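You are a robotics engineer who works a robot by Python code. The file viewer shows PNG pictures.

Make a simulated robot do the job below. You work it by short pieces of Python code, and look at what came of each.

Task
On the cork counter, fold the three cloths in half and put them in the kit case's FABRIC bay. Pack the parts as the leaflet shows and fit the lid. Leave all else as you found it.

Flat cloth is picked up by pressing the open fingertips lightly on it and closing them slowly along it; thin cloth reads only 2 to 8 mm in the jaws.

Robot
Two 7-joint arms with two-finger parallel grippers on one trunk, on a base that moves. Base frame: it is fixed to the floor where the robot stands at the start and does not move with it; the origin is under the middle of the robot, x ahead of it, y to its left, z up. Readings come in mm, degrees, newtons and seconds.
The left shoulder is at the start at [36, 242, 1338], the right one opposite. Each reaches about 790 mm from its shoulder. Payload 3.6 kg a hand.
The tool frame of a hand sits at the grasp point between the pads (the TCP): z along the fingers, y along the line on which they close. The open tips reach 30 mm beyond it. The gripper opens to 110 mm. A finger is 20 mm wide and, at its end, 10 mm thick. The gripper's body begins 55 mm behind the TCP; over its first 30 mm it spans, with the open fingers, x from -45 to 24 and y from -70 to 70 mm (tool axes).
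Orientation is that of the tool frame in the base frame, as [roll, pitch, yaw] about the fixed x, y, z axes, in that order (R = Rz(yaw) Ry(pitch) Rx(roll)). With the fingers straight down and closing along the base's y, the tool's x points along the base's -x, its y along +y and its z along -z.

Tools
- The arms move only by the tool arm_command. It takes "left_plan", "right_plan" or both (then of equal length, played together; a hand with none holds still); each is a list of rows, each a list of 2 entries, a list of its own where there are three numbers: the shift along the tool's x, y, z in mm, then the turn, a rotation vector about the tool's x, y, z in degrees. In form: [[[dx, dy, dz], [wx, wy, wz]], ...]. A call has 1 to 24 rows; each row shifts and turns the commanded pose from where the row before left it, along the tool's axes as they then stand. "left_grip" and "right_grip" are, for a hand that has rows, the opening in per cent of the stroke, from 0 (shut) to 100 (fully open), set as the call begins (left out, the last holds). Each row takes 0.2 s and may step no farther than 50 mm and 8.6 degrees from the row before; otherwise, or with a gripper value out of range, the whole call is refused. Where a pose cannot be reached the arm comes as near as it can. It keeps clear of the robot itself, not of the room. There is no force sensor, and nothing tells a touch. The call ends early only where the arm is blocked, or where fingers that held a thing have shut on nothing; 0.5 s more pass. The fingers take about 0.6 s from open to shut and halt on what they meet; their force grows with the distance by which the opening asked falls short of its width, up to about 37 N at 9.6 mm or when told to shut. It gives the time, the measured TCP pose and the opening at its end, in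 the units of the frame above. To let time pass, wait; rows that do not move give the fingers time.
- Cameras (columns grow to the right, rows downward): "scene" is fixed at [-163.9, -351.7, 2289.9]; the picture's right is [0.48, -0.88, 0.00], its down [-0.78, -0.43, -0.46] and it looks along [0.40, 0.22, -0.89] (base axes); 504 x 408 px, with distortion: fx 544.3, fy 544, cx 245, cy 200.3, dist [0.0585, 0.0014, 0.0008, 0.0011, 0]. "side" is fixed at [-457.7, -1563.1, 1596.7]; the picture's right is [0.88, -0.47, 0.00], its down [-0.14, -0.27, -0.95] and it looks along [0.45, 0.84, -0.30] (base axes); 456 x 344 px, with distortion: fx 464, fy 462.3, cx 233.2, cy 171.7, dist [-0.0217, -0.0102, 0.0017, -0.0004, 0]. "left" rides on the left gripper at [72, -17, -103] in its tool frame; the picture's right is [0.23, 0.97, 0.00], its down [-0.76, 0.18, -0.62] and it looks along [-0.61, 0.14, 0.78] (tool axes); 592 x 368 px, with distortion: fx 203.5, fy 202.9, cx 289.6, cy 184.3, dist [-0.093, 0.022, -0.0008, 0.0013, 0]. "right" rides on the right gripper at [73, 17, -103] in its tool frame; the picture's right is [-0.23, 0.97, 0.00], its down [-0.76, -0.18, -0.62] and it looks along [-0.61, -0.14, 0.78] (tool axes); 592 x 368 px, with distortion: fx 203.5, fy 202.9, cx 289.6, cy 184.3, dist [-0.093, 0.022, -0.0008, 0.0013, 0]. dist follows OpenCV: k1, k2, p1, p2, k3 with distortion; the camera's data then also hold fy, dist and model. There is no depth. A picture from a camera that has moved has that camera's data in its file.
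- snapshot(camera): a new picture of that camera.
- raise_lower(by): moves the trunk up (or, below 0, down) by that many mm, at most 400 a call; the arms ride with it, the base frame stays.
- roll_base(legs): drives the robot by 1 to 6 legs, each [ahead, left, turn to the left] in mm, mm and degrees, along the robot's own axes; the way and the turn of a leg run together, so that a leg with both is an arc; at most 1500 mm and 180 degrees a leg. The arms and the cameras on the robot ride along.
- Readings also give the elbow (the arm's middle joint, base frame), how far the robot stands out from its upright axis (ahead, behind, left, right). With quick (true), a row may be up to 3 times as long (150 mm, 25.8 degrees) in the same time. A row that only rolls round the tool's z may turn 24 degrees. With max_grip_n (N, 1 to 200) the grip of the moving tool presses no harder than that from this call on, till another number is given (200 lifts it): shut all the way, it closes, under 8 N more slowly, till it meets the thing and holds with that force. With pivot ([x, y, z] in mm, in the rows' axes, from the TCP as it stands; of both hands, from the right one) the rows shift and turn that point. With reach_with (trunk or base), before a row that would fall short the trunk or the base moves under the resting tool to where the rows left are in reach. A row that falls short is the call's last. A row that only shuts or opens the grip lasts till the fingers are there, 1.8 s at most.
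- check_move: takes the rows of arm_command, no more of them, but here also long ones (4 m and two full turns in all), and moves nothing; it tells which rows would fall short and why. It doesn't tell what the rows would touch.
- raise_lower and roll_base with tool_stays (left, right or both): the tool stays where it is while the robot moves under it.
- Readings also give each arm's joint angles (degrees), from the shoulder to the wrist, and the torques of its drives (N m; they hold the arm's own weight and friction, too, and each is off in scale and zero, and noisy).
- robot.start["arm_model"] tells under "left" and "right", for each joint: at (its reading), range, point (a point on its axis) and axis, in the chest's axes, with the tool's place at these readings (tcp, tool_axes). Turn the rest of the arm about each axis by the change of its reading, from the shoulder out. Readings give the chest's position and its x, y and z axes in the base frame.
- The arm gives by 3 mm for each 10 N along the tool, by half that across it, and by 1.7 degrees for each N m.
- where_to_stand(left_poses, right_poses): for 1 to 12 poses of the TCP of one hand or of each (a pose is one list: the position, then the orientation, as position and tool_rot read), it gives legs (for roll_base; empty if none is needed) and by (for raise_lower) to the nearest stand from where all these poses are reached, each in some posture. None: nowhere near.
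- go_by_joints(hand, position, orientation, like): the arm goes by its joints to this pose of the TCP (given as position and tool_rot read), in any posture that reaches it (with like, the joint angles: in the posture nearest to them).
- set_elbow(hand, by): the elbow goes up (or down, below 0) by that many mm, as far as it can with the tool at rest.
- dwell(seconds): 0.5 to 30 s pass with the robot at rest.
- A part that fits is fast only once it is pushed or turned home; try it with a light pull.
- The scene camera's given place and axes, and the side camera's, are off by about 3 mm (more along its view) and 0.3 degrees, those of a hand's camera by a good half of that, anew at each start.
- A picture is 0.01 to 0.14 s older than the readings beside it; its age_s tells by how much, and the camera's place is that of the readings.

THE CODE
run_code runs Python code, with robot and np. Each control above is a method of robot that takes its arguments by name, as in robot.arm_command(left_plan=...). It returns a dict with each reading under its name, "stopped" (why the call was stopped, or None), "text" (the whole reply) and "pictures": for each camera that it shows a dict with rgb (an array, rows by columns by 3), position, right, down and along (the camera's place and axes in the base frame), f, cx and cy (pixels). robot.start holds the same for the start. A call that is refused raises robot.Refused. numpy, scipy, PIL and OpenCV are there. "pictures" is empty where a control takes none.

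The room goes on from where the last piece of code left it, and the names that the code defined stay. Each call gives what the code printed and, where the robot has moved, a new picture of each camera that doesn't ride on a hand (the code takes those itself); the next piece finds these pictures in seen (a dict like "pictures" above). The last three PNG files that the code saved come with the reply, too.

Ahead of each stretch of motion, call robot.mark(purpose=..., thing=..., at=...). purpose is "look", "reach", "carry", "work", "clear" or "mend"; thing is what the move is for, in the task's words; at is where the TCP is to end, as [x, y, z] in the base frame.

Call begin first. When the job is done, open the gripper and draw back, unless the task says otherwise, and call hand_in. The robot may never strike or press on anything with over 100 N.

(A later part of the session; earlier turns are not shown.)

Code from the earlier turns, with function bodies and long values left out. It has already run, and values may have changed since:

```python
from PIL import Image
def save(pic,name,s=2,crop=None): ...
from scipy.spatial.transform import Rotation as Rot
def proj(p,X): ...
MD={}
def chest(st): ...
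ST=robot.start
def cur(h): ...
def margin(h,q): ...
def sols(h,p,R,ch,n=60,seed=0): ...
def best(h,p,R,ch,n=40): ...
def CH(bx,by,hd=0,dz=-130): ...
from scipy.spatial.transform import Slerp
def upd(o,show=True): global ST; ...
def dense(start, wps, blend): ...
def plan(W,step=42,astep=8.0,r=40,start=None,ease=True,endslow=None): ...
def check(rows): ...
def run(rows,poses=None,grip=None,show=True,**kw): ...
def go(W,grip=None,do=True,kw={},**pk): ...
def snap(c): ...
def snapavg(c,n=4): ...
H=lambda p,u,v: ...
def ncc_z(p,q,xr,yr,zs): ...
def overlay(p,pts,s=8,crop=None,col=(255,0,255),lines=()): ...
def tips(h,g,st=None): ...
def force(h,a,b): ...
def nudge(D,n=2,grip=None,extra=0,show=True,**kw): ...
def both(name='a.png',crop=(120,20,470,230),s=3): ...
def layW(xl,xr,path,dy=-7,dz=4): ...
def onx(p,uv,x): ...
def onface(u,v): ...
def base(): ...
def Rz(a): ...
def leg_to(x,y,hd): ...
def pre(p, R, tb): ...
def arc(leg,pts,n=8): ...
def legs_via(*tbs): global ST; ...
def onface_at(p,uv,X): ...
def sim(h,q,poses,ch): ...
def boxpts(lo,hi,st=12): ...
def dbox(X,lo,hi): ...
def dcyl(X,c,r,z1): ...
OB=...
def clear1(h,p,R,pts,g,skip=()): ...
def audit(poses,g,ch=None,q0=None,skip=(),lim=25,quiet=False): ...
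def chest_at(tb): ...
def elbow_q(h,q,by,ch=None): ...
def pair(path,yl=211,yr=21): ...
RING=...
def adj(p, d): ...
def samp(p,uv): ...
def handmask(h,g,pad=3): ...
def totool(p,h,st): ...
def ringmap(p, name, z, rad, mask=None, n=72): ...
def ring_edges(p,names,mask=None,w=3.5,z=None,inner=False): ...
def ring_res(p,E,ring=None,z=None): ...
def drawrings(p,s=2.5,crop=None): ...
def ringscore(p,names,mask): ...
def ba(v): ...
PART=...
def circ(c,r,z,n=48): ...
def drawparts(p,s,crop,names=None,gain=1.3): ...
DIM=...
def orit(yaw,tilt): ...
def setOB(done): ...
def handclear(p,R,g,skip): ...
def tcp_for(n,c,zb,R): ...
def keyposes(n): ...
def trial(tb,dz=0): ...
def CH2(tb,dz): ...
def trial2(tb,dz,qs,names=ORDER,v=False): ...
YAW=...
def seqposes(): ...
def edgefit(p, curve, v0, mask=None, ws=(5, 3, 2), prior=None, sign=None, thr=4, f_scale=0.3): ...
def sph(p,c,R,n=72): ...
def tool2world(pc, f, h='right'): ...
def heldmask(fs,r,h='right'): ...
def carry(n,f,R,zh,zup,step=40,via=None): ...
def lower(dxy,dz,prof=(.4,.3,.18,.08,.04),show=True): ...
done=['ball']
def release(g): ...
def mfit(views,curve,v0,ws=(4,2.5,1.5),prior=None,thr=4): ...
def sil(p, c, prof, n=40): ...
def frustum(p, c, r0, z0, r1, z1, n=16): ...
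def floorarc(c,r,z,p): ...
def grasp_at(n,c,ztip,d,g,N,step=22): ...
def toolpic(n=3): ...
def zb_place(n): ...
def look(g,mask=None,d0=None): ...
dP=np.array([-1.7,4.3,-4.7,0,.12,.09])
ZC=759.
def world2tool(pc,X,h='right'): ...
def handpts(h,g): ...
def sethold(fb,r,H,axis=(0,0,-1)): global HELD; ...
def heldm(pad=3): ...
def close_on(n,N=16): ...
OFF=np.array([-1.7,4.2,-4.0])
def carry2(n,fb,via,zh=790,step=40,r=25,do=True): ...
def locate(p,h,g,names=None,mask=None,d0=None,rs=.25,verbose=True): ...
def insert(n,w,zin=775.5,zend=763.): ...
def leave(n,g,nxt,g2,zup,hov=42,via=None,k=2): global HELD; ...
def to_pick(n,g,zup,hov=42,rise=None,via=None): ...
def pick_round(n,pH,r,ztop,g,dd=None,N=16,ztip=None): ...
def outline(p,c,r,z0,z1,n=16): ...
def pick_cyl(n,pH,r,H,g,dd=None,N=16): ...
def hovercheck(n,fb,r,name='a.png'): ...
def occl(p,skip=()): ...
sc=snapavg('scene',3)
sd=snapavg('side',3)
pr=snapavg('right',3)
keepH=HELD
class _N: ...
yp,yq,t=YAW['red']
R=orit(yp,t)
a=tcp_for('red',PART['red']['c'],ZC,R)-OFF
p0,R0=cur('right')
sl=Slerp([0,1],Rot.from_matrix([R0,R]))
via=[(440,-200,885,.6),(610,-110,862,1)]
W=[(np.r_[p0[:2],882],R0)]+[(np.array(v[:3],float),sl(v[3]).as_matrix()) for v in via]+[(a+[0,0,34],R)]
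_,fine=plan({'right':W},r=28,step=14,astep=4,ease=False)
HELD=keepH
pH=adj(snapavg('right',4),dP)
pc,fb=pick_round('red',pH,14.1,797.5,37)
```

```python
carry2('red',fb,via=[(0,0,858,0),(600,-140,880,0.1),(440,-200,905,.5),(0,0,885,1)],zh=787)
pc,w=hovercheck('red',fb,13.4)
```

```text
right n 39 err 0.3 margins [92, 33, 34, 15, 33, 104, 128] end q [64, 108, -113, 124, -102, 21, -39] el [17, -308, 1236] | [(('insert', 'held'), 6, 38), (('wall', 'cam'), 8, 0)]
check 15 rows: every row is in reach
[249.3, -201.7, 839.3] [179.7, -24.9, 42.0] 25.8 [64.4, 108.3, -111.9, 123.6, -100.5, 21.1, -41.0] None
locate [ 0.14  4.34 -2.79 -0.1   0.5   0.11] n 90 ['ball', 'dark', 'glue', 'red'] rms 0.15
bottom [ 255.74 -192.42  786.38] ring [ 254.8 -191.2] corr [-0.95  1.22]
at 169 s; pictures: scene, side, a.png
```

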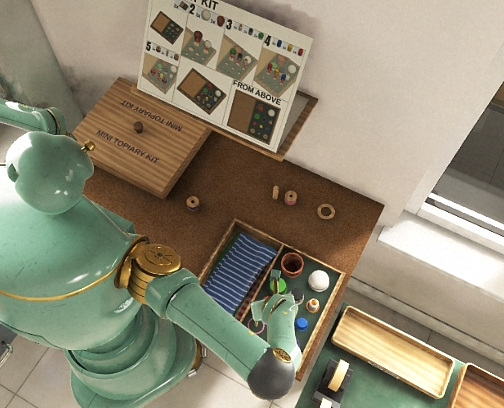

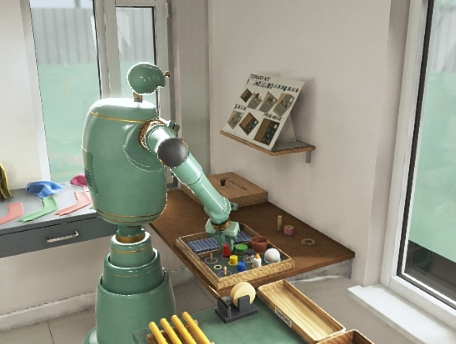

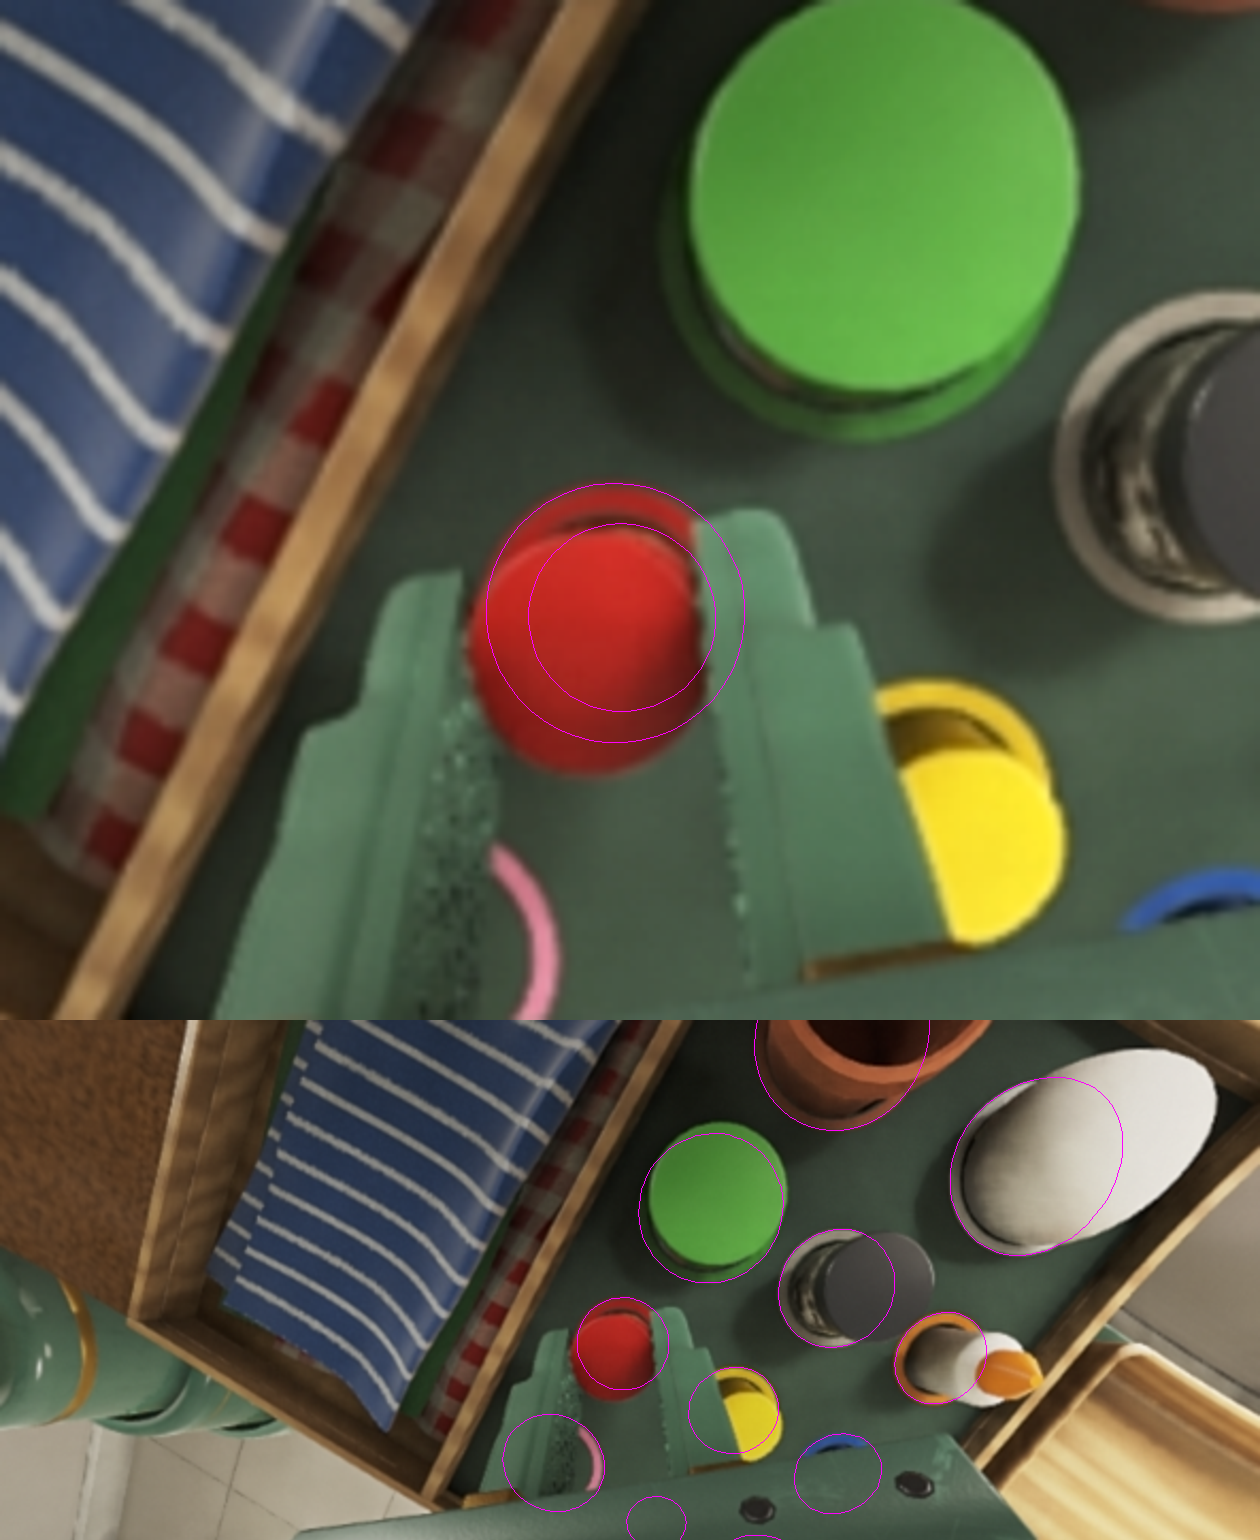

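```python
w2=w.copy(); w2[:2]-=np.array([0.3,0.2])
insert('red',w2,zend=763.5)
p=snapavg('right',3); save(p,'a.png',4,(160,30,440,230))
```

```text
asked [ -0.6   1.4 -10.9] moved [ -1.1   0.8 -10.5] at [248.2, -200.9, 828.8] [179.7, -24.9, 42.0] gap 25.8 dF [-0.5  0.1  0.4]
asked [  0.   0. -12.] moved [  0.    0.4 -12.7] at [248.2, -200.5, 816.1] [179.7, -24.9, 42.0] gap 25.8 dF [ 0.7 -0.1 -0.3]
at 171 s; pictures: scene, side, a.png
```

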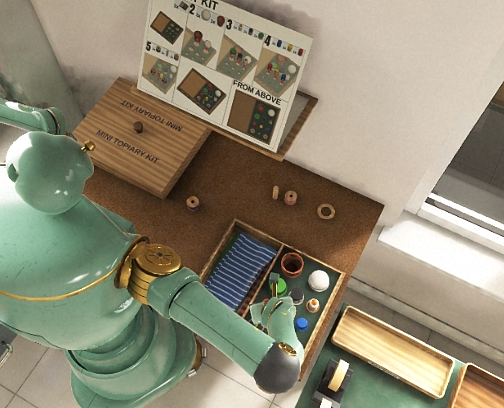

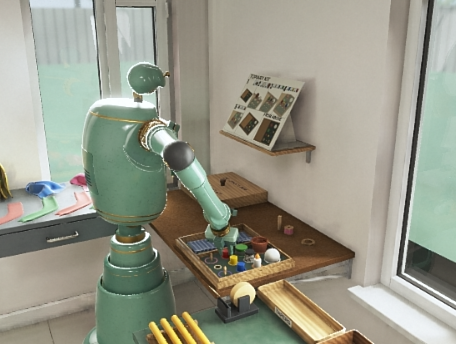

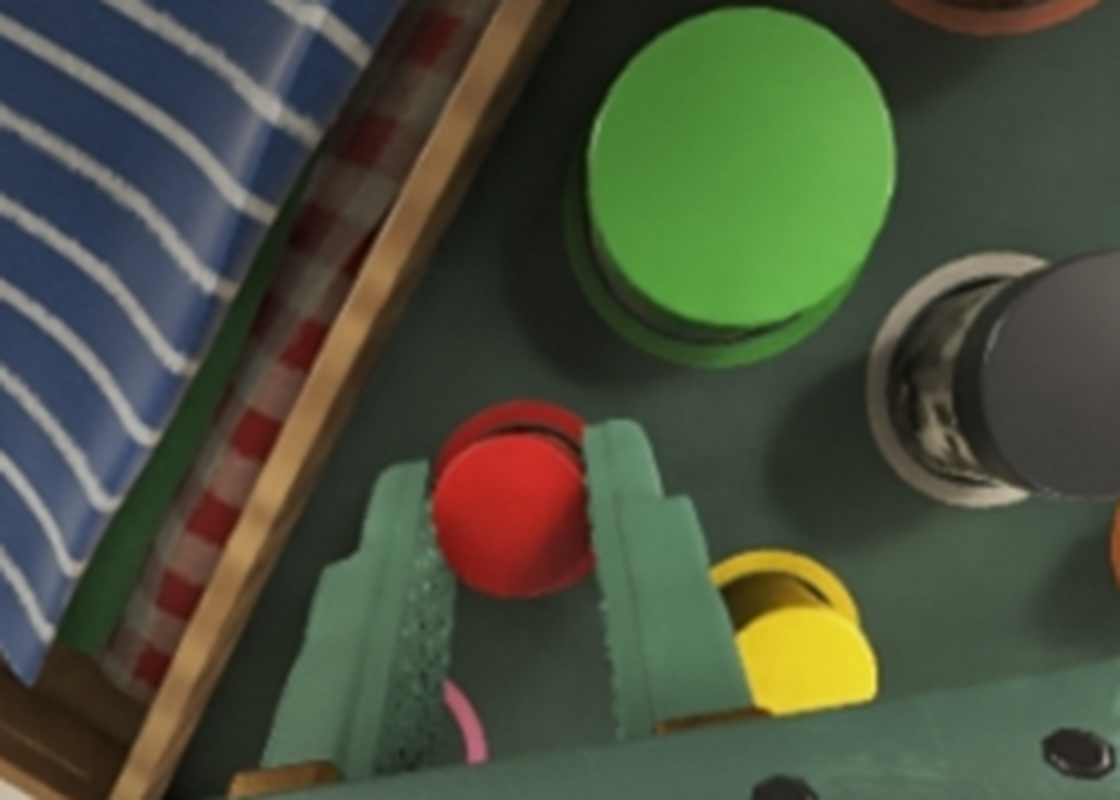

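```python
q0=ST['right_joint angles']; print(q0, base(), chest(ST)[0])
rng=MD['right']['rng']; print(rng.tolist())
def trial(seq,tb):
    ch=chest_at(tb); q=q0; out=[]; p,R=cur('right')
    for nm,(p1,R1) in seq:
        sl=Slerp([0,1],Rot.from_matrix([R,R1])); P=[(p+(p1-p)*s,sl(s).as_matrix()) for s in np.linspace(.1,1,10)]
        S=sim('right',q,P,ch); q=S[-1][0]; mg=np.minimum(q-rng[:,0],rng[:,1]-q)
        out.append(f"{nm}: e{S[-1][1]:.1f} m{mg.min():.0f}(q{mg.argmin()+1}) q4={q[3]:.0f} q6={q[5]:.0f}"); p,R=p1,R1
    print(tb,' | '.join(out))
def PP(n,place,dz=0,yaw=None,t=None):
    yp,yq,tt=YAW[n]; t=tt if t is None else t; R=orit(yaw if yaw is not None else (yq if place else yp),t)
    c=RING[n][:2] if place else PART[n]['c']; zb=zb_place(n) if place else ZC
    return (np.array([c[0],c[1],zb+DIM[n][2]+7+dz])-23*R[:,2]-OFF,R)
for bx in (15.9,0,-10,-25,-40):
    trial([('pk',PP('pink',0)),('up',PP('pink',1,60)),('pl',PP('pink',1)),('dw',PP('dowel',0)),('up',PP('dowel',1,60)),('pl',PP('dowel',1)),('pu',PP('purple',0)),('up',PP('purple',1,60)),('pl',PP('purple',1))],(bx,239,0))
```

```text
[64.1, 104.4, -115.3, 120.6, -103.8, 16.5, -35.7] [ 15.9 239.    0. ] [  62.3  237.9 1210. ]
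[[-66.0, 170.0], [-23.0, 147.0], [-147.0, 147.0], [2.0, 144.0], [-164.0, 164.0], [-164.0, 164.0], [-172.0, 172.0]]
(15.9, 239, 0) pk: e0.0 m44(q3) q4=48 q6=75 | up: e0.0 m4(q4) q4=140 q6=71 | pl: e0.1 m12(q4) q4=132 q6=60 | dw: e0.1 m34(q3) q4=63 q6=73 | up: e0.0 m12(q4) q4=132 q6=83 | pl: e0.1 m14(q3) q4=126 q6=72 | pu: e0.0 m27(q3) q4=96 q6=69 | up: e0.1 m20(q2) q4=120 q6=87 | pl: e0.1 m11(q3) q4=114 q6=77
(0, 239, 0) pk: e0.1 m35(q4) q4=37 q6=77 | up: e0.0 m5(q4) q4=139 q6=71 | pl: e0.1 m13(q4) q4=131 q6=60 | dw: e0.2 m37(q3) q4=57 q6=75 | up: e0.0 m13(q4) q4=131 q6=81 | pl: e0.1 m16(q3) q4=124 q6=69 | pu: e0.0 m27(q3) q4=92 q6=68 | up: e0.1 m23(q2) q4=119 q6=88 | pl: e0.1 m9(q3) q4=113 q6=78
(-10, 239, 0) pk: e0.2 m26(q4) q4=28 q6=78 | up: e0.0 m6(q4) q4=138 q6=72 | pl: e0.1 m14(q4) q4=130 q6=60 | dw: e0.2 m39(q3) q4=52 q6=77 | up: e0.0 m14(q4) q4=130 q6=80 | pl: e0.1 m17(q3) q4=124 q6=68 | pu: e0.0 m29(q3) q4=90 q6=69 | up: e0.1 m24(q3) q4=118 q6=87 | pl: e0.1 m9(q3) q4=112 q6=77
(-25, 239, 0) pk: e7.0 m16(q4) q4=18 q6=78 | up: e0.0 m8(q4) q4=136 q6=78 | pl: e0.1 m15(q3) q4=129 q6=64 | dw: e0.0 m31(q3) q4=43 q6=74 | up: e0.1 m16(q4) q4=128 q6=90 | pl: e0.1 m8(q3) q4=122 q6=78 | pu: e0.1 m27(q3) q4=86 q6=67 | up: e0.2 m21(q3) q4=117 q6=90 | pl: e0.1 m6(q3) q4=110 q6=79
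(-40, 239, 0) pk: e22.2 m1(q4) q4=3 q6=80 | up: e229.9 m1(q4) q4=3 q6=136 | pl: e208.3 m1(q4) q4=3 q6=121 | dw: e5.4 m1(q4) q4=3 q6=87 | up: e204.4 m1(q4) q4=3 q6=138 | pl: e185.9 m1(q4) q4=3 q6=122 | pu: e81.0 m1(q5) q4=3 q6=99 | up: e168.4 m1(q4) q4=3 q6=129 | pl: e150.9 m1(q4) q4=3 q6=115
at 171 s; pictures: none, as the robot has not moved
```

```python
keepH=HELD; HELD=None; setOB(done+['red'])
yp,yq,t=YAW['pink']; R=orit(yp,t); a=tcp_for('pink',PART['pink']['c'],ZC,R)-OFF; p0,R0=cur('right'); print(a)
sl=Slerp([0,1],Rot.from_matrix([R0,R]))
via=[(400,-160,880,.45),(545,-125,856,.95)]
W=[(np.r_[p0[:2],868],R0)]+[(np.array(v[:3],float),sl(v[3]).as_matrix()) for v in via]+[(a+[0,0,36],R)]
_,fine=plan({'right':W},r=28,step=14,astep=4,ease=False)
audit({'right':[(p+OFF,R) for p,R in fine['right'][2:]]},52,lim=25)
# place pose check
pl=PP('pink',1); up=PP('pink',1,52)
rows,_=plan({'right':W+[(a,R),(a+[0,0,50],R),(np.array([400,-145,878.]),R),up,pl]},step=110,astep=20,r=5,ease=False)
print(robot.check_move(right_plan=rows['right'])['text'][:600])
HELD=keepH; setOB(done)
```

```text
[ 603.  -100.2  801. ]
right n 32 err 0.1 margins [89, 37, 37, 15, 33, 81, 106] end q [80, 36, -94, 55, -118, 83, 62] el [338, -163, 1123] | [(('pot', 'fing'), 16, 16), (('pink', 'fing'), 17, 31), (('shelf', 'fore'), 19, 31), (('red', 'fing'), 23, 0)]
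every row is in reach
at 171 s; pictures: scene, side
```

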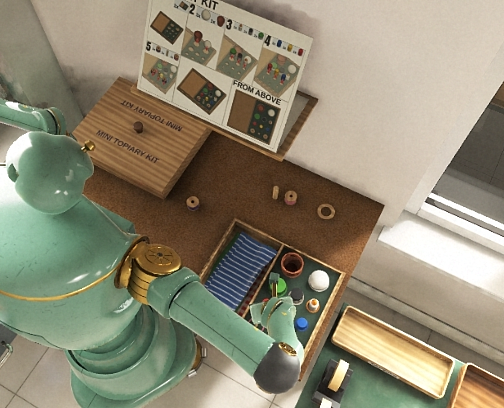

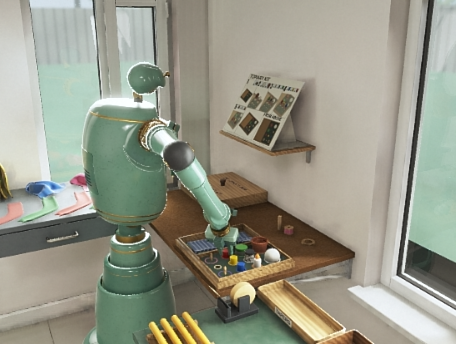

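```python
leave('red',37,'pink',52,868,hov=36,via=[(400,-160,882,.45),(545,-125,856,.95)])
pH=adj(snapavg('right',4),dP)
drawparts(pH,4,(170,20,450,240),['pink','dowel']).save('a.png')
v,e=mfit([(pH,handmask('right',52))],lambda v,p:[circ(v[:2],19.1,786.7),circ(v[:2],4.8,786.7,24)],PART['pink']['c'],ws=(4,2,1.5)); print(v,e)
```

```text
right moved [-0.1 -0.1  0.6] at [248.1, -200.6, 816.7] [179.8, -24.9, 42.0] gap 36.8 dF [ 1.2  0.6 -2.9]
right n 32 err 0.0 margins [90, 37, 37, 15, 33, 81, 106] end q [79, 36, -94, 55, -118, 83, 62] el [338, -163, 1123] | []
check 17 rows: every row is in reach
[602.8, -98.7, 838.5] [-179.8, 0.2, -64.5] 51.9 [79.5, 36.5, -92.5, 55.3, -118.6, 84.1, 60.2] None
[601.57 -96.34] [(72, 0.14)]
at 176 s; pictures: scene, side, a.png
```

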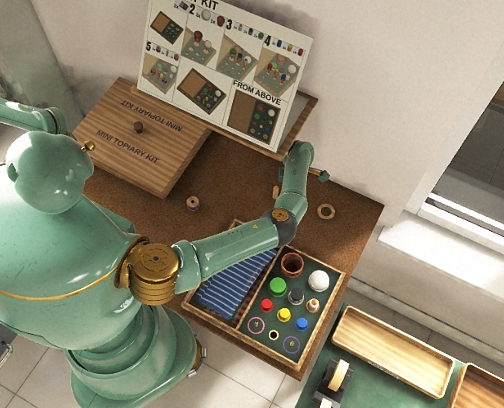

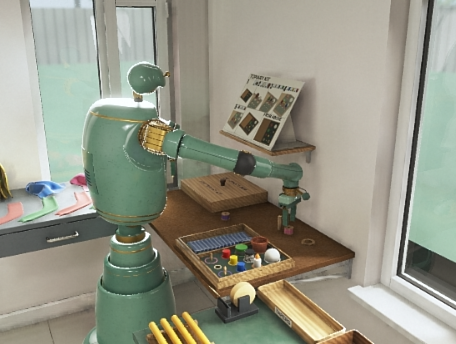

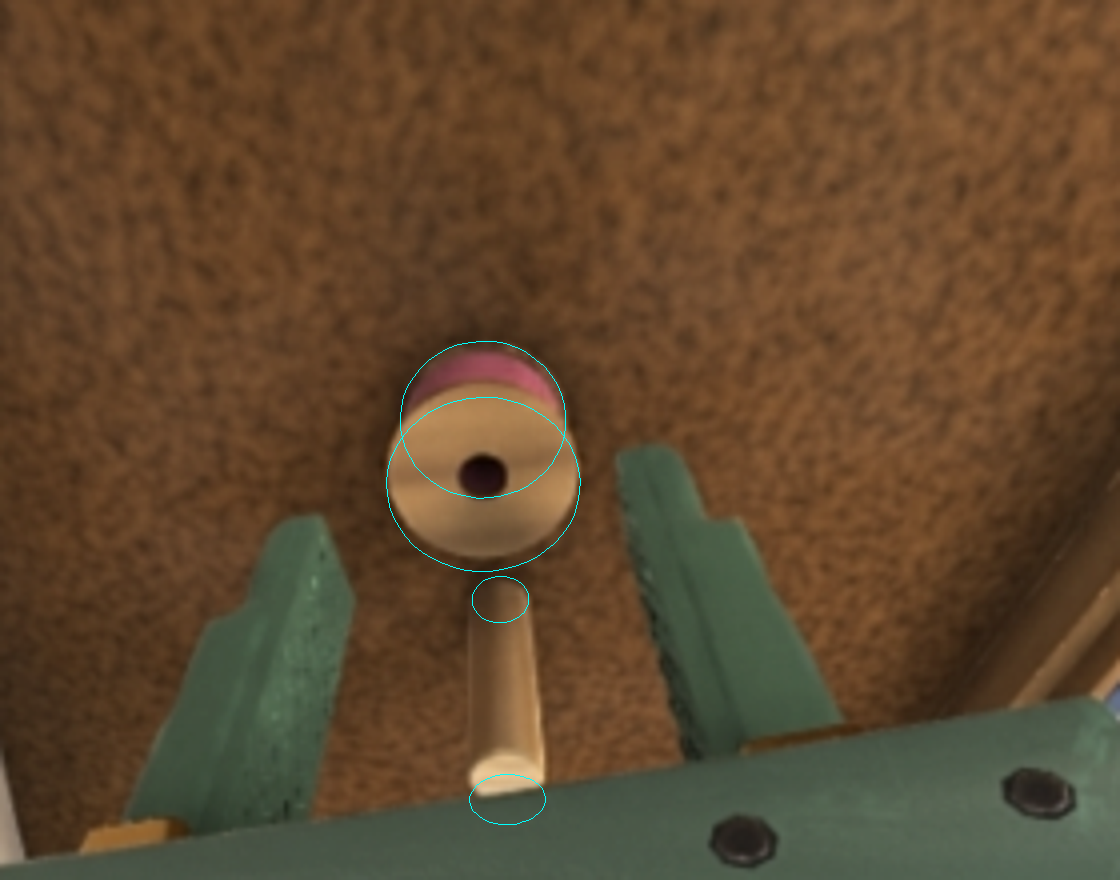

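```python
def spool(v,r=19.1,z=786.7): return [circ(v[:2],r,z),circ(v[:2],4.8,z,24)]
def pick_spool(n,pH,g,dd=None,N=16):
    dd=dP if dd is None else dd; gH=ST['right_finger_gap']
    v,e=mfit([(pH,handmask('right',gH))],lambda v,p:spool(v),PART[n]['c'],ws=(4,2,1.5)); print('hover',v,e)
    grasp_at(n,v[:2],ZC+DIM[n][2],dd,g,N)
    pc=adj(snapavg('right',4),dd)
    v2,e=mfit([(pc,handmask('right',g))],lambda v,p:spool(v,z=v[2]),[*v,786.7],ws=(2.5,1.5)); print('free z',v2,e)
    vv,e=mfit([(pc,handmask('right',g)),(pH,handmask('right',gH))],lambda v,p:spool(v,v[3],v[2]),[*v,786.7,19.1],ws=(2,1.5)); print('two views',vv,e)
    if np.linalg.norm(v2[:2]-v)>3: print('MISFIT'); return pc,None
    close_on(n,N); gg=ST['right_finger_gap']
    pc=adj(snapavg('right',4),dd); v3,e=mfit([(pc,handmask('right',gg,1))],lambda v,p:spool(v),v,ws=(3,2,1.5)); fb=world2tool(pc,[*v3[:2],ZC]); print('held',v3,e,fb.round(2))
    v4,e=mfit([(pc,handmask('right',gg,1))],lambda v,p:spool(v,z=v[2]),[*v3,786.7],ws=(2,1.5)); print('held free z',v4,e)
    overlay(pc,[],7,(200,60,390,210),lines=spool(v3)+[circ(v3,19.1,ZC),circ(v3,19.1,ZC+3)]).save('a.png')
    PART[n]['c']=list(v3); sethold(fb,DIM[n][0],DIM[n][1],axis=cur('right')[1].T@[0,0,1]); return pc,fb
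pc,fb=pick_spool('pink',pH,50); pPink=pc
print(ST['right_finger_gap'])
```

```text
hover [601.57 -96.34] [(72, 0.14)]
right n 4 err 0.2 margins [92, 55, 55, 46, 45, 82, 111] end q [75, 32, -92, 48, -118, 79, 59] el [340, -145, 1101] | []
at [603.3, -100.7, 801.6] want [ 603.3 -100.6  801.7] None
free z [602.02 -96.74 788.15] [(64, 0.14)]
two views [602.03 -97.71 789.6   18.8 ] [(64, 0.13), (72, 0.15)]
right moved [ 0.8 -0.5  0.3] at [604.1, -101.2, 801.9] [179.9, -0.1, -65.1] gap 36.1 dF [-1.6 -0.4  0.9]
held [602.74 -95.1 ] [(52, 0.25)] [-1.1  -0.53 38.06]
held free z [603.02 -95.95 788.07] [(53, 0.17)]
36.1
at 179 s; pictures: scene, side, a.png
```

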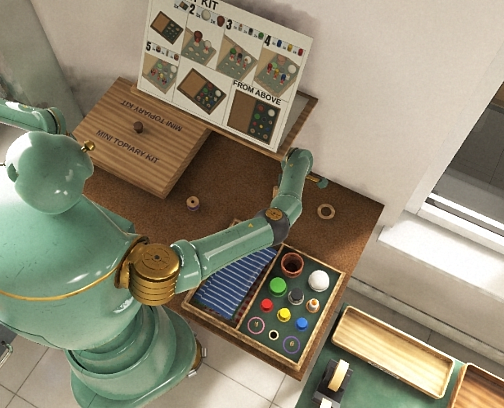

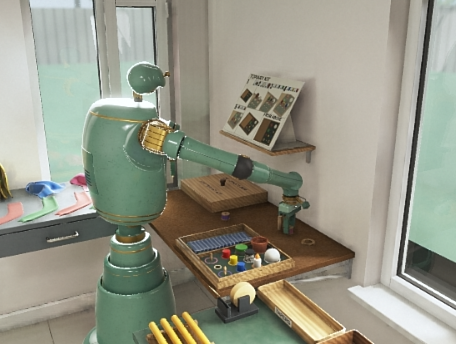

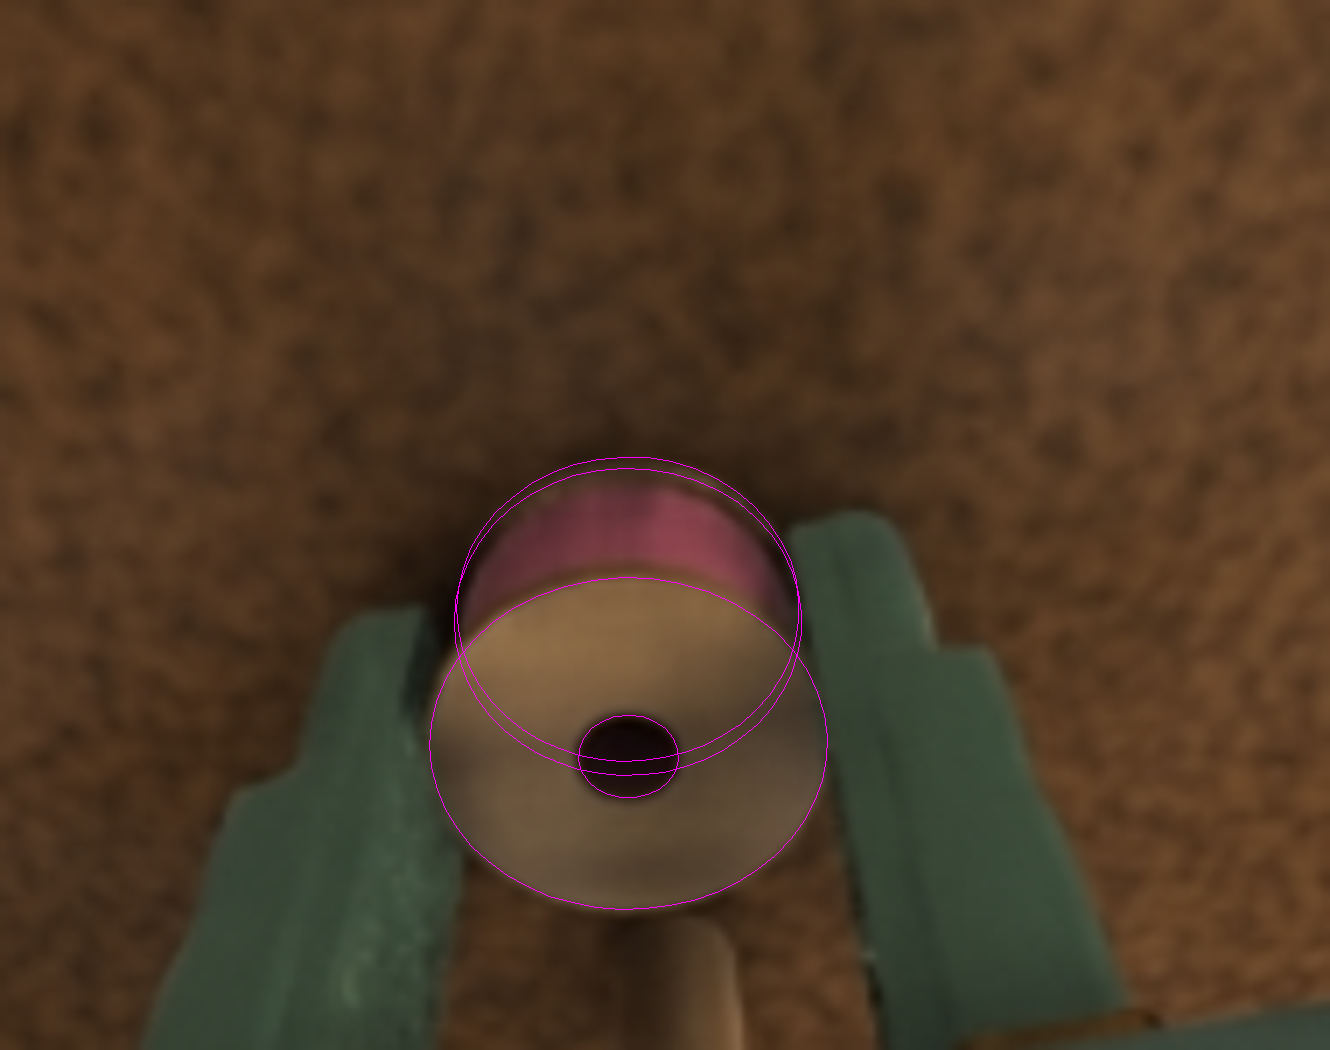

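```python
def spool_in_hand(pc,c0,z0,r=19.0):
    gg=ST['right_finger_gap']
    v,e=mfit([(pc,handmask('right',gg,1))],lambda v,p:spool(v,r,v[2]),[*c0[:2],z0],ws=(2.5,1.5,1.5)); ft=world2tool(pc,v); print('top',v,e,'tool',ft.round(2)); return v,ft
v,ft=spool_in_hand(pPink,PART['pink']['c'],788); fb=world2tool(pPink,[v[0],v[1],ZC]); print(fb)
DIM['pink']=(19.2,30,8); DIM['purple']=(19.2,30,8)
sethold(fb,19.2,30,axis=cur('right')[1].T@[0,0,1])
carry2('pink',fb,via=[(0,0,846,0),(520,-120,858,.1),(400,-140,884,.5),(0,0,876,1)],zh=819,do=False)
```

```text
top [603.1  -96.33 788.65] [(53, 0.15)] tool [ 0.22 -0.22  8.42]
[ 0.16391348 -0.33820148 38.06683065]
right n 34 err 0.3 margins [90, 36, 36, 5, 24, 80, 89] end q [68, 110, -111, 138, -140, 60, 82] el [8, -306, 1239] | []
check 14 rows: every row is in reach
at 179 s; pictures: scene, side
```

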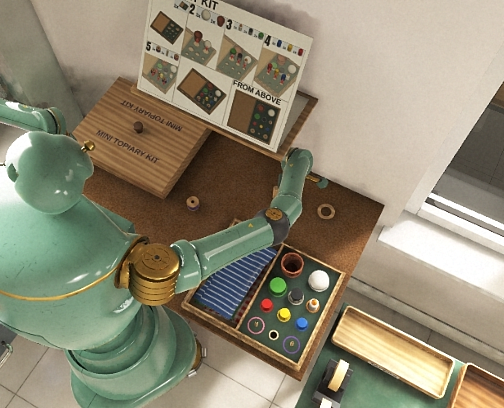

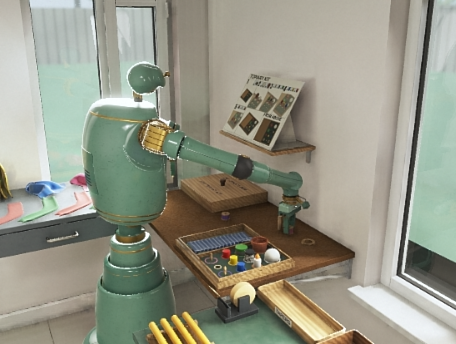

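```python
d,E=locate(pr,'right',25.8,mask=heldm(2)|occl(pr,skip=['yellow','red']),d0=np.r_[-1,3.8,-2.7,dP[3:]]); q=adj(pr,d)
c=RING['pink']; u=proj(q,[[c[0],c[1],795]])[0]; cr=(int(u[0]-35),int(u[1]-35),int(u[0]+45),int(u[1]+35))
A=overlay(q,[],14,cr); B=overlay(q,[[c[0],c[1],z] for z in (805,810,815,820)],14,cr,lines=[circ(c,c[2],780),circ(c,4,780)]+frustum(q,c[:2],4,780,4,806))
Image.fromarray(np.vstack([np.array(A)[200:800],np.array(B)[200:800]])).save('a.png')
```

```text
locate [-0.63  3.01 -3.89  0.21  0.34  0.29] n 219 ['ball', 'blue', 'dark', 'glue', 'green', 'pink', 'red'] rms 0.21
at 179 s; pictures: a.png
```

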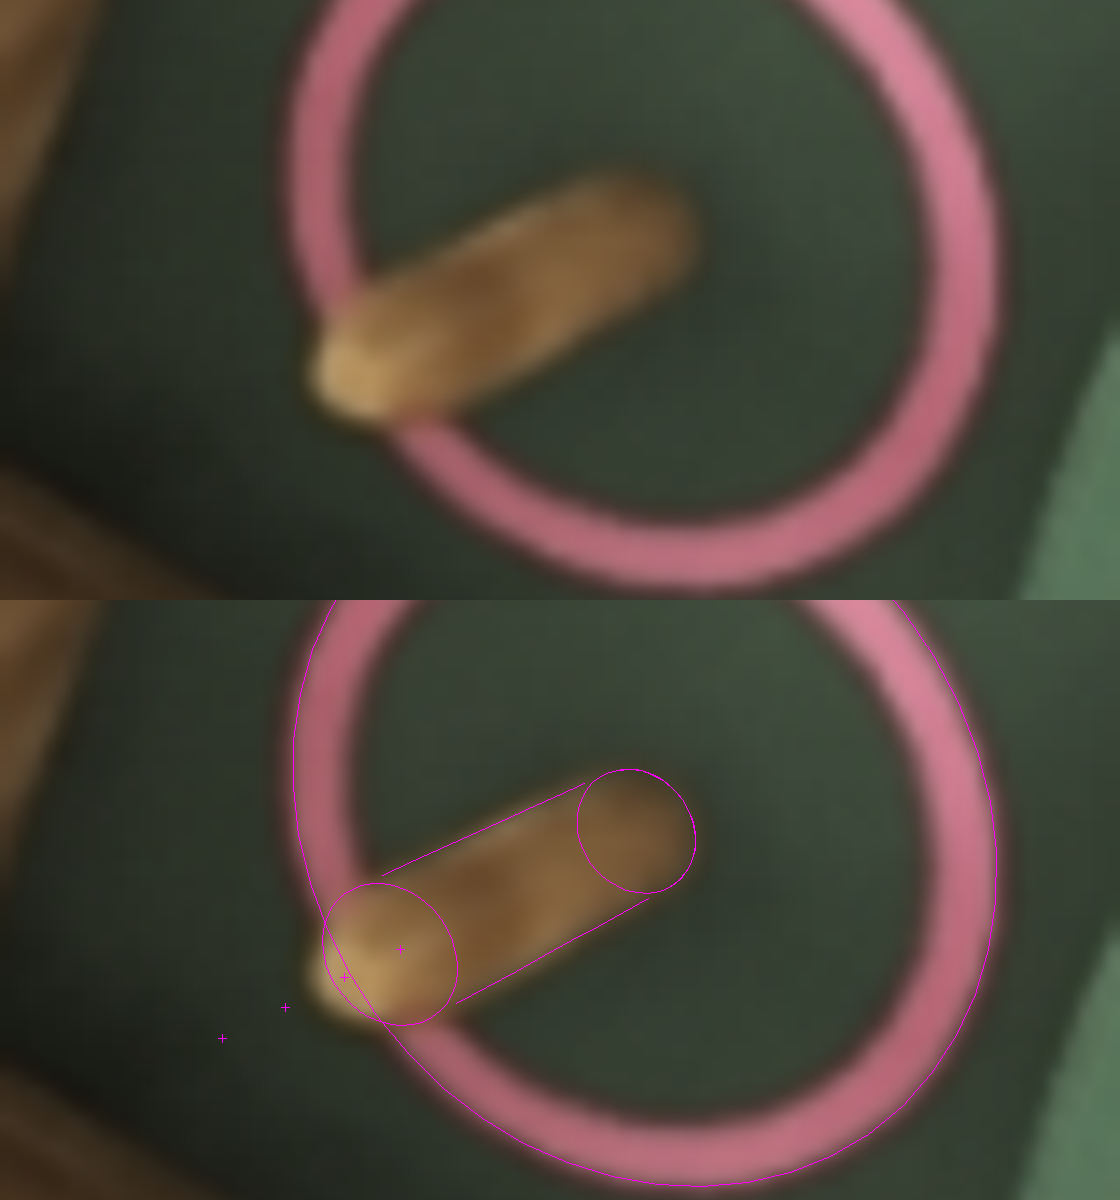

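```python
carry2('pink',fb,via=[(0,0,846,0),(520,-120,858,.1),(400,-140,884,.5),(0,0,876,1)],zh=818)
pc,w=hovercheck('pink',fb,19)
t_=tool2world(pc,ft); v,ft2=spool_in_hand(pc,t_,t_[2]); print('axis',cur('right')[1][:,2])
```

```text
right n 34 err 0.3 margins [90, 36, 36, 5, 24, 80, 89] end q [68, 110, -111, 138, -140, 60, 83] el [8, -306, 1239] | []
check 14 rows: every row is in reach
[191.7, -194.2, 858.9] [-179.9, 0.2, -60.3] 36.1 [69.9, 110.8, -111.8, 137.8, -139.1, 61.1, 80.3] None
locate [-1.14  3.16 -3.36 -0.08  0.24  0.23] n 232 ['dark', 'dowel', 'green', 'pink', 'purple', 'red', 'yellow'] rms 0.14
bottom [ 190.76 -190.51  817.57] ring [ 191.62 -191.12] corr [ 0.86 -0.61]
top [ 191.25 -192.05  849.1 ] [(51, 0.18)] tool [1.63 0.1  6.53]
axis [-2.13423646e-04  3.89682328e-03 -9.99992385e-01]
at 182 s; pictures: scene, side, a.png
```

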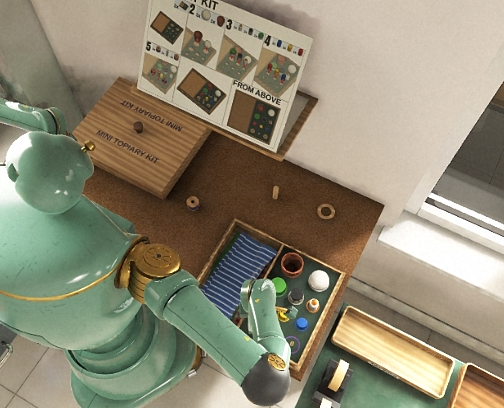

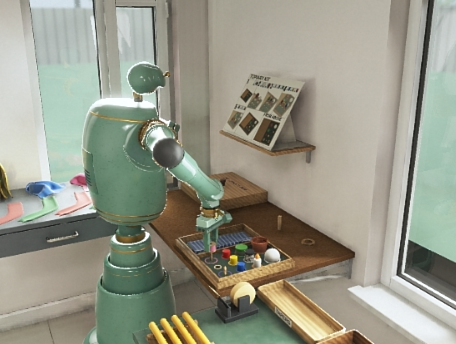

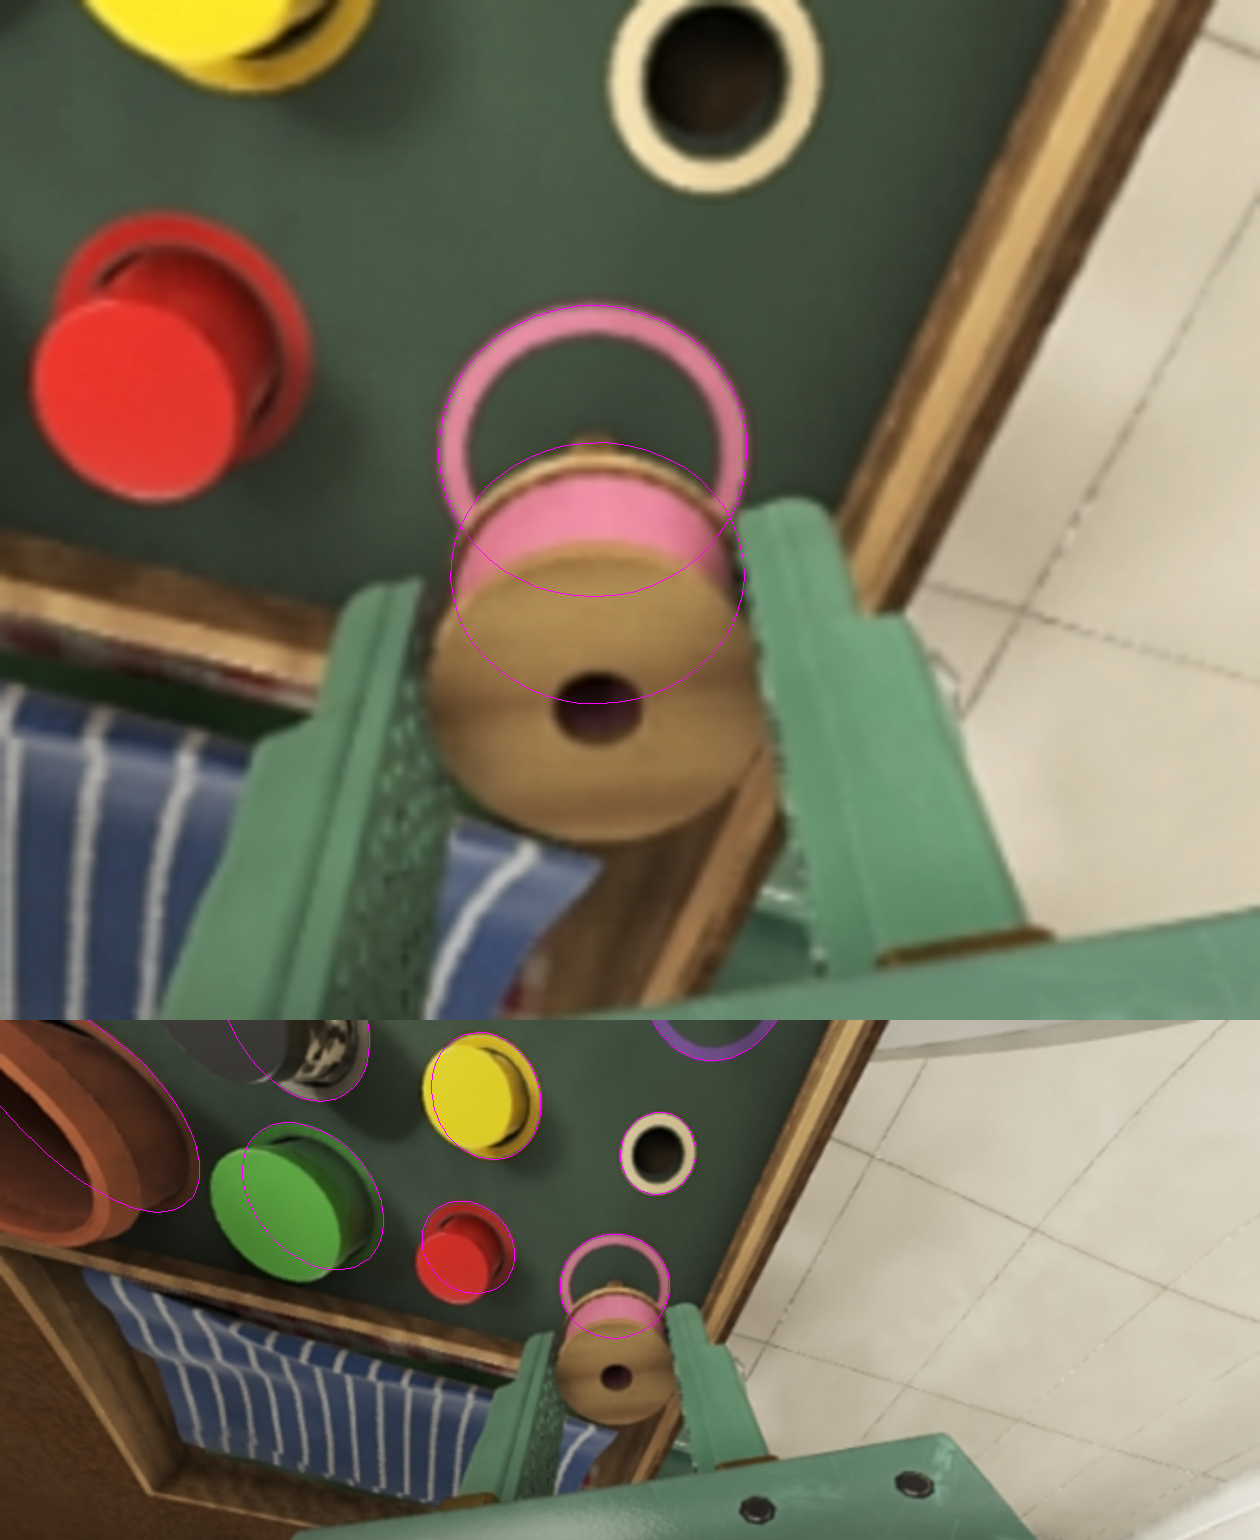

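```python
w=tool2world(pc,[-0.1,-0.15,38.06]); dxy=np.array(RING['pink'][:2])-w[:2]; print(w,dxy)
mv=lower(dxy,803-w[2],prof=(.15,.25,.3,.3))
p=adj(snapavg('right',3),np.r_[-1.14,3.16,-3.36,-.08,.24,.23]); t_=tool2world(p,ft2); v,ft3=spool_in_hand(p,t_,t_[2])
if mv[2]<803-w[2]+1.5 and abs(ft3[2]-ft2[2])<2.5:
    lower((0,0),779.7-803,prof=(.42,.33,.18,.07))
p=snapavg('right',4); d,E=locate(p,'right',36.1,mask=heldm(2)|occl(p,skip=['pink']),d0=np.r_[-1.14,3.16,-3.36,-.08,.24,.23]); p=adj(p,d)
t_=tool2world(p,ft2); v,ft3=spool_in_hand(p,t_,t_[2]); print(tool2world(p,[-0.1,-0.15,38.06]))
save(p,'a.png',6,(190,50,400,220))
```

```text
[ 190.46830794 -190.37571014  817.57667264] [ 1.15552958 -0.74683523]
asked [  1.2  -0.7 -14.6] moved [  1.4  -1.5 -14.4] at [193.1, -195.7, 844.5] [-179.9, 0.1, -60.4] gap 36.1 dF [-1.2 -0.3  4.3]
top [ 192.63 -193.16  834.07] [(50, 0.2)] tool [1.44 0.03 6.87]
asked [  0.    0.  -23.3] moved [  0.7   0.7 -22.9] at [193.8, -195.0, 821.6] [-179.9, 0.1, -60.4] gap 36.1 dF [-0.1 -0.  -0.6]
locate [-1.61  3.49 -3.29 -0.08  0.21  0.26] n 190 ['dark', 'dowel', 'green', 'purple', 'red', 'yellow'] rms 0.23
top [ 193.06 -192.11  811.11] [(48, 0.17)] tool [ 1.27 -0.01  7.09]
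[ 192.37742142 -190.84083369  780.13929276]
at 184 s; pictures: scene, side, a.png
```

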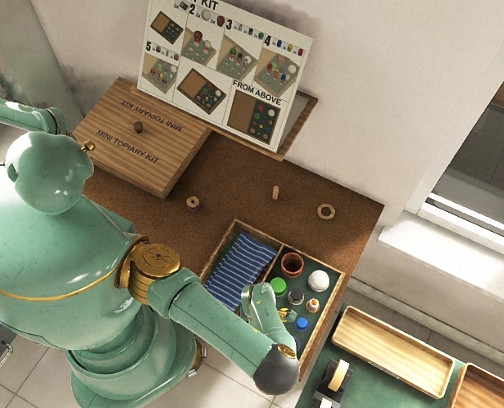

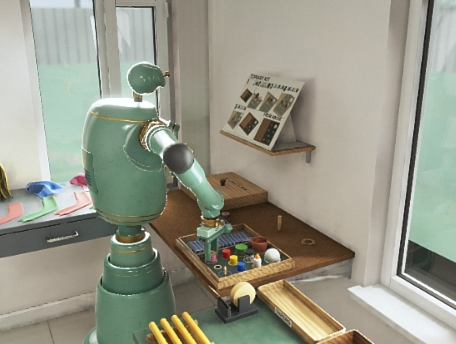

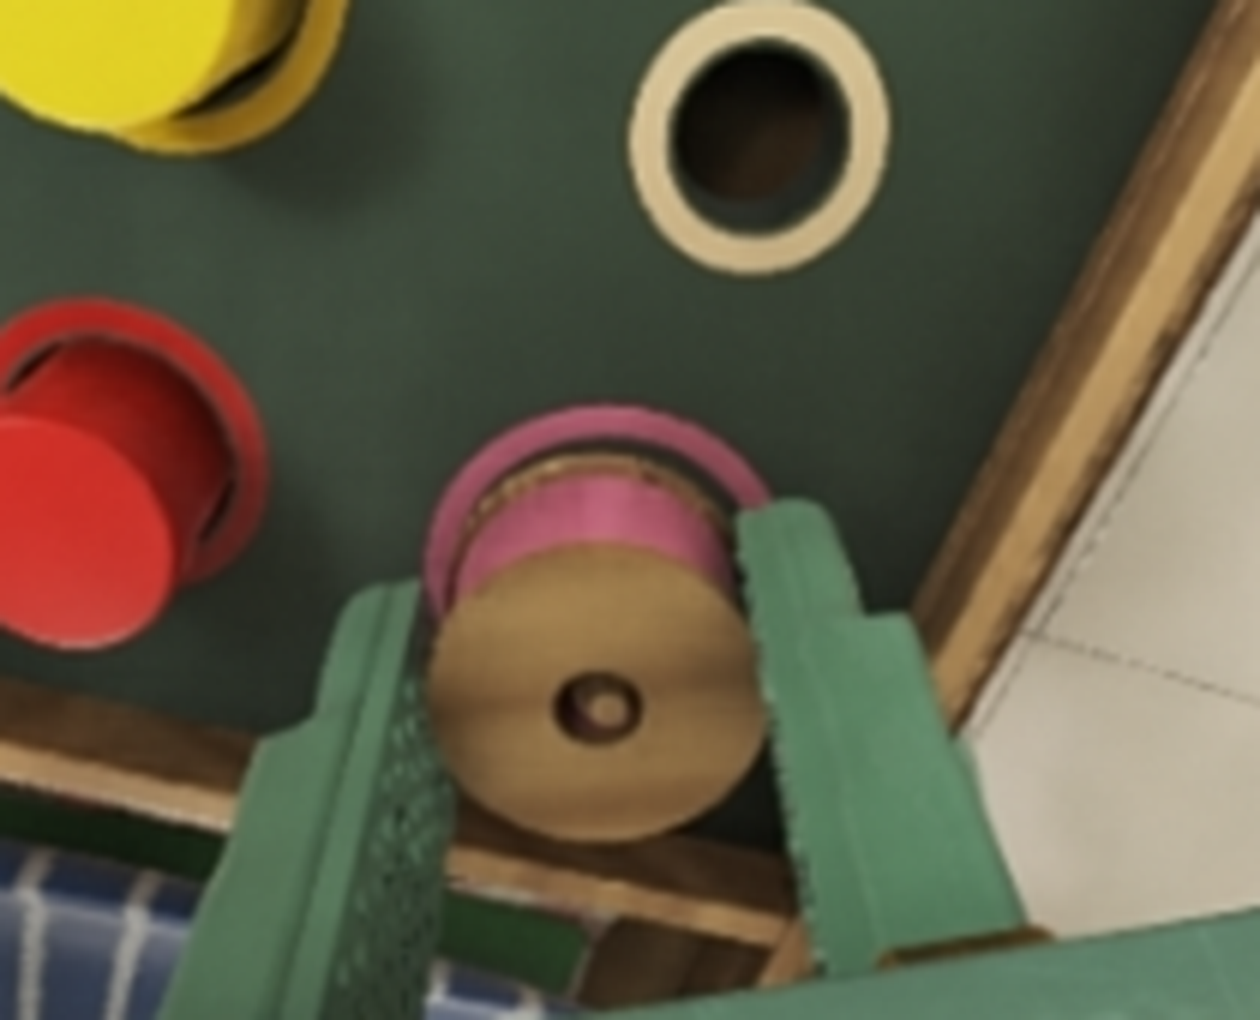

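```python
q0=ST['right_joint angles']
DIM['dowel']=(8.1,63,32)
for yp,yq in ((170,170),(170,140),(160,130),(150,120)):
    YAW['dowel']=(yp,yq,0); print(yp,yq)
    trial([('mid',(np.array([400,-130,880.]),orit(150,0))),('dw',PP('dowel',0)),('mid',(np.array([400,-130,900.]),orit(150,0))),('up',PP('dowel',1,70)),('pl',PP('dowel',1))],tuple(base()))
YAW['dowel']=(165,140,0)
keepH=HELD; HELD=None; setOB(done+['pink'])
R=orit(165,0); a=tcp_for('dowel',PART['dowel']['c'],ZC,R)-OFF; p0,R0=cur('right'); print(a)
sl=Slerp([0,1],Rot.from_matrix([R0,R]))
via=[(380,-100,866,.6),(510,-55,850,1)]
W=[(np.r_[p0[:2],864],R0)]+[(np.array(v[:3],float),sl(v[3]).as_matrix()) for v in via]+[(a+[0,0,24],R)]
_,fine=plan({'right':W},r=28,step=10,astep=4,ease=False)
audit({'right':[(p+OFF,R) for p,R in fine['right'][2:]]},52,lim=25)
audit({'right':[(p0+OFF,R0)]},45,lim=25)
HELD=keepH; setOB(done)
```

```text
170 170
(np.float64(15.9), np.float64(239.0), np.float64(0.0)) mid: e0.0 m28(q4) q4=116 q6=83 | dw: e0.0 m48(q5) q4=62 q6=80 | mid: e0.0 m27(q4) q4=117 q6=86 | up: e0.0 m11(q4) q4=133 q6=70 | pl: e0.1 m19(q4) q4=125 q6=57
170 140
(np.float64(15.9), np.float64(239.0), np.float64(0.0)) mid: e0.0 m28(q4) q4=116 q6=83 | dw: e0.0 m48(q5) q4=62 q6=80 | mid: e0.0 m27(q4) q4=117 q6=86 | up: e0.0 m11(q4) q4=133 q6=71 | pl: e0.1 m19(q4) q4=125 q6=58
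160 130
(np.float64(15.9), np.float64(239.0), np.float64(0.0)) mid: e0.0 m28(q4) q4=116 q6=83 | dw: e0.0 m47(q5) q4=62 q6=80 | mid: e0.0 m27(q4) q4=117 q6=86 | up: e0.0 m11(q4) q4=133 q6=71 | pl: e0.1 m19(q4) q4=125 q6=58
150 120
(np.float64(15.9), np.float64(239.0), np.float64(0.0)) mid: e0.0 m28(q4) q4=116 q6=83 | dw: e0.0 m46(q5) q4=62 q6=81 | mid: e0.0 m27(q4) q4=117 q6=86 | up: e0.0 m11(q4) q4=133 q6=71 | pl: e0.1 m19(q4) q4=125 q6=59
[587.7 -53.2 825. ]
right n 44 err 0.3 margins [87, 39, 33, 6, 22, 81, 88] end q [83, 36, -99, 66, -118, 83, 23] el [341, -165, 1137] | [(('shelf', 'fore'), 1, 43), (('pink', 'fing'), 8, 0), (('dowel', 'fing'), 14, 41), (('peg1', 'fing'), 18, 2), (('red', 'fing'), 21, 0), (('leaflet', 'fore'), 22, 43), (('shelf', 'wrist'), 24, 35)]
right n 1 err 0.1 margins [100, 44, 28, 12, 19, 109, 82] end q [70, 103, -119, 132, -145, 55, 90] el [34, -313, 1218] | [(('pink', 'fing'), 3, 0), (('wN', 'fing'), 6, 0), (('insert', 'fing'), 7, 0), (('div', 'fing'), 10, 0), (('red', 'fing'), 12, 0), (('peg1', 'fing'), 18, 0), (('cloth', 'fing'), 19, 0)]
at 184 s; pictures: none, as the robot has not moved
```

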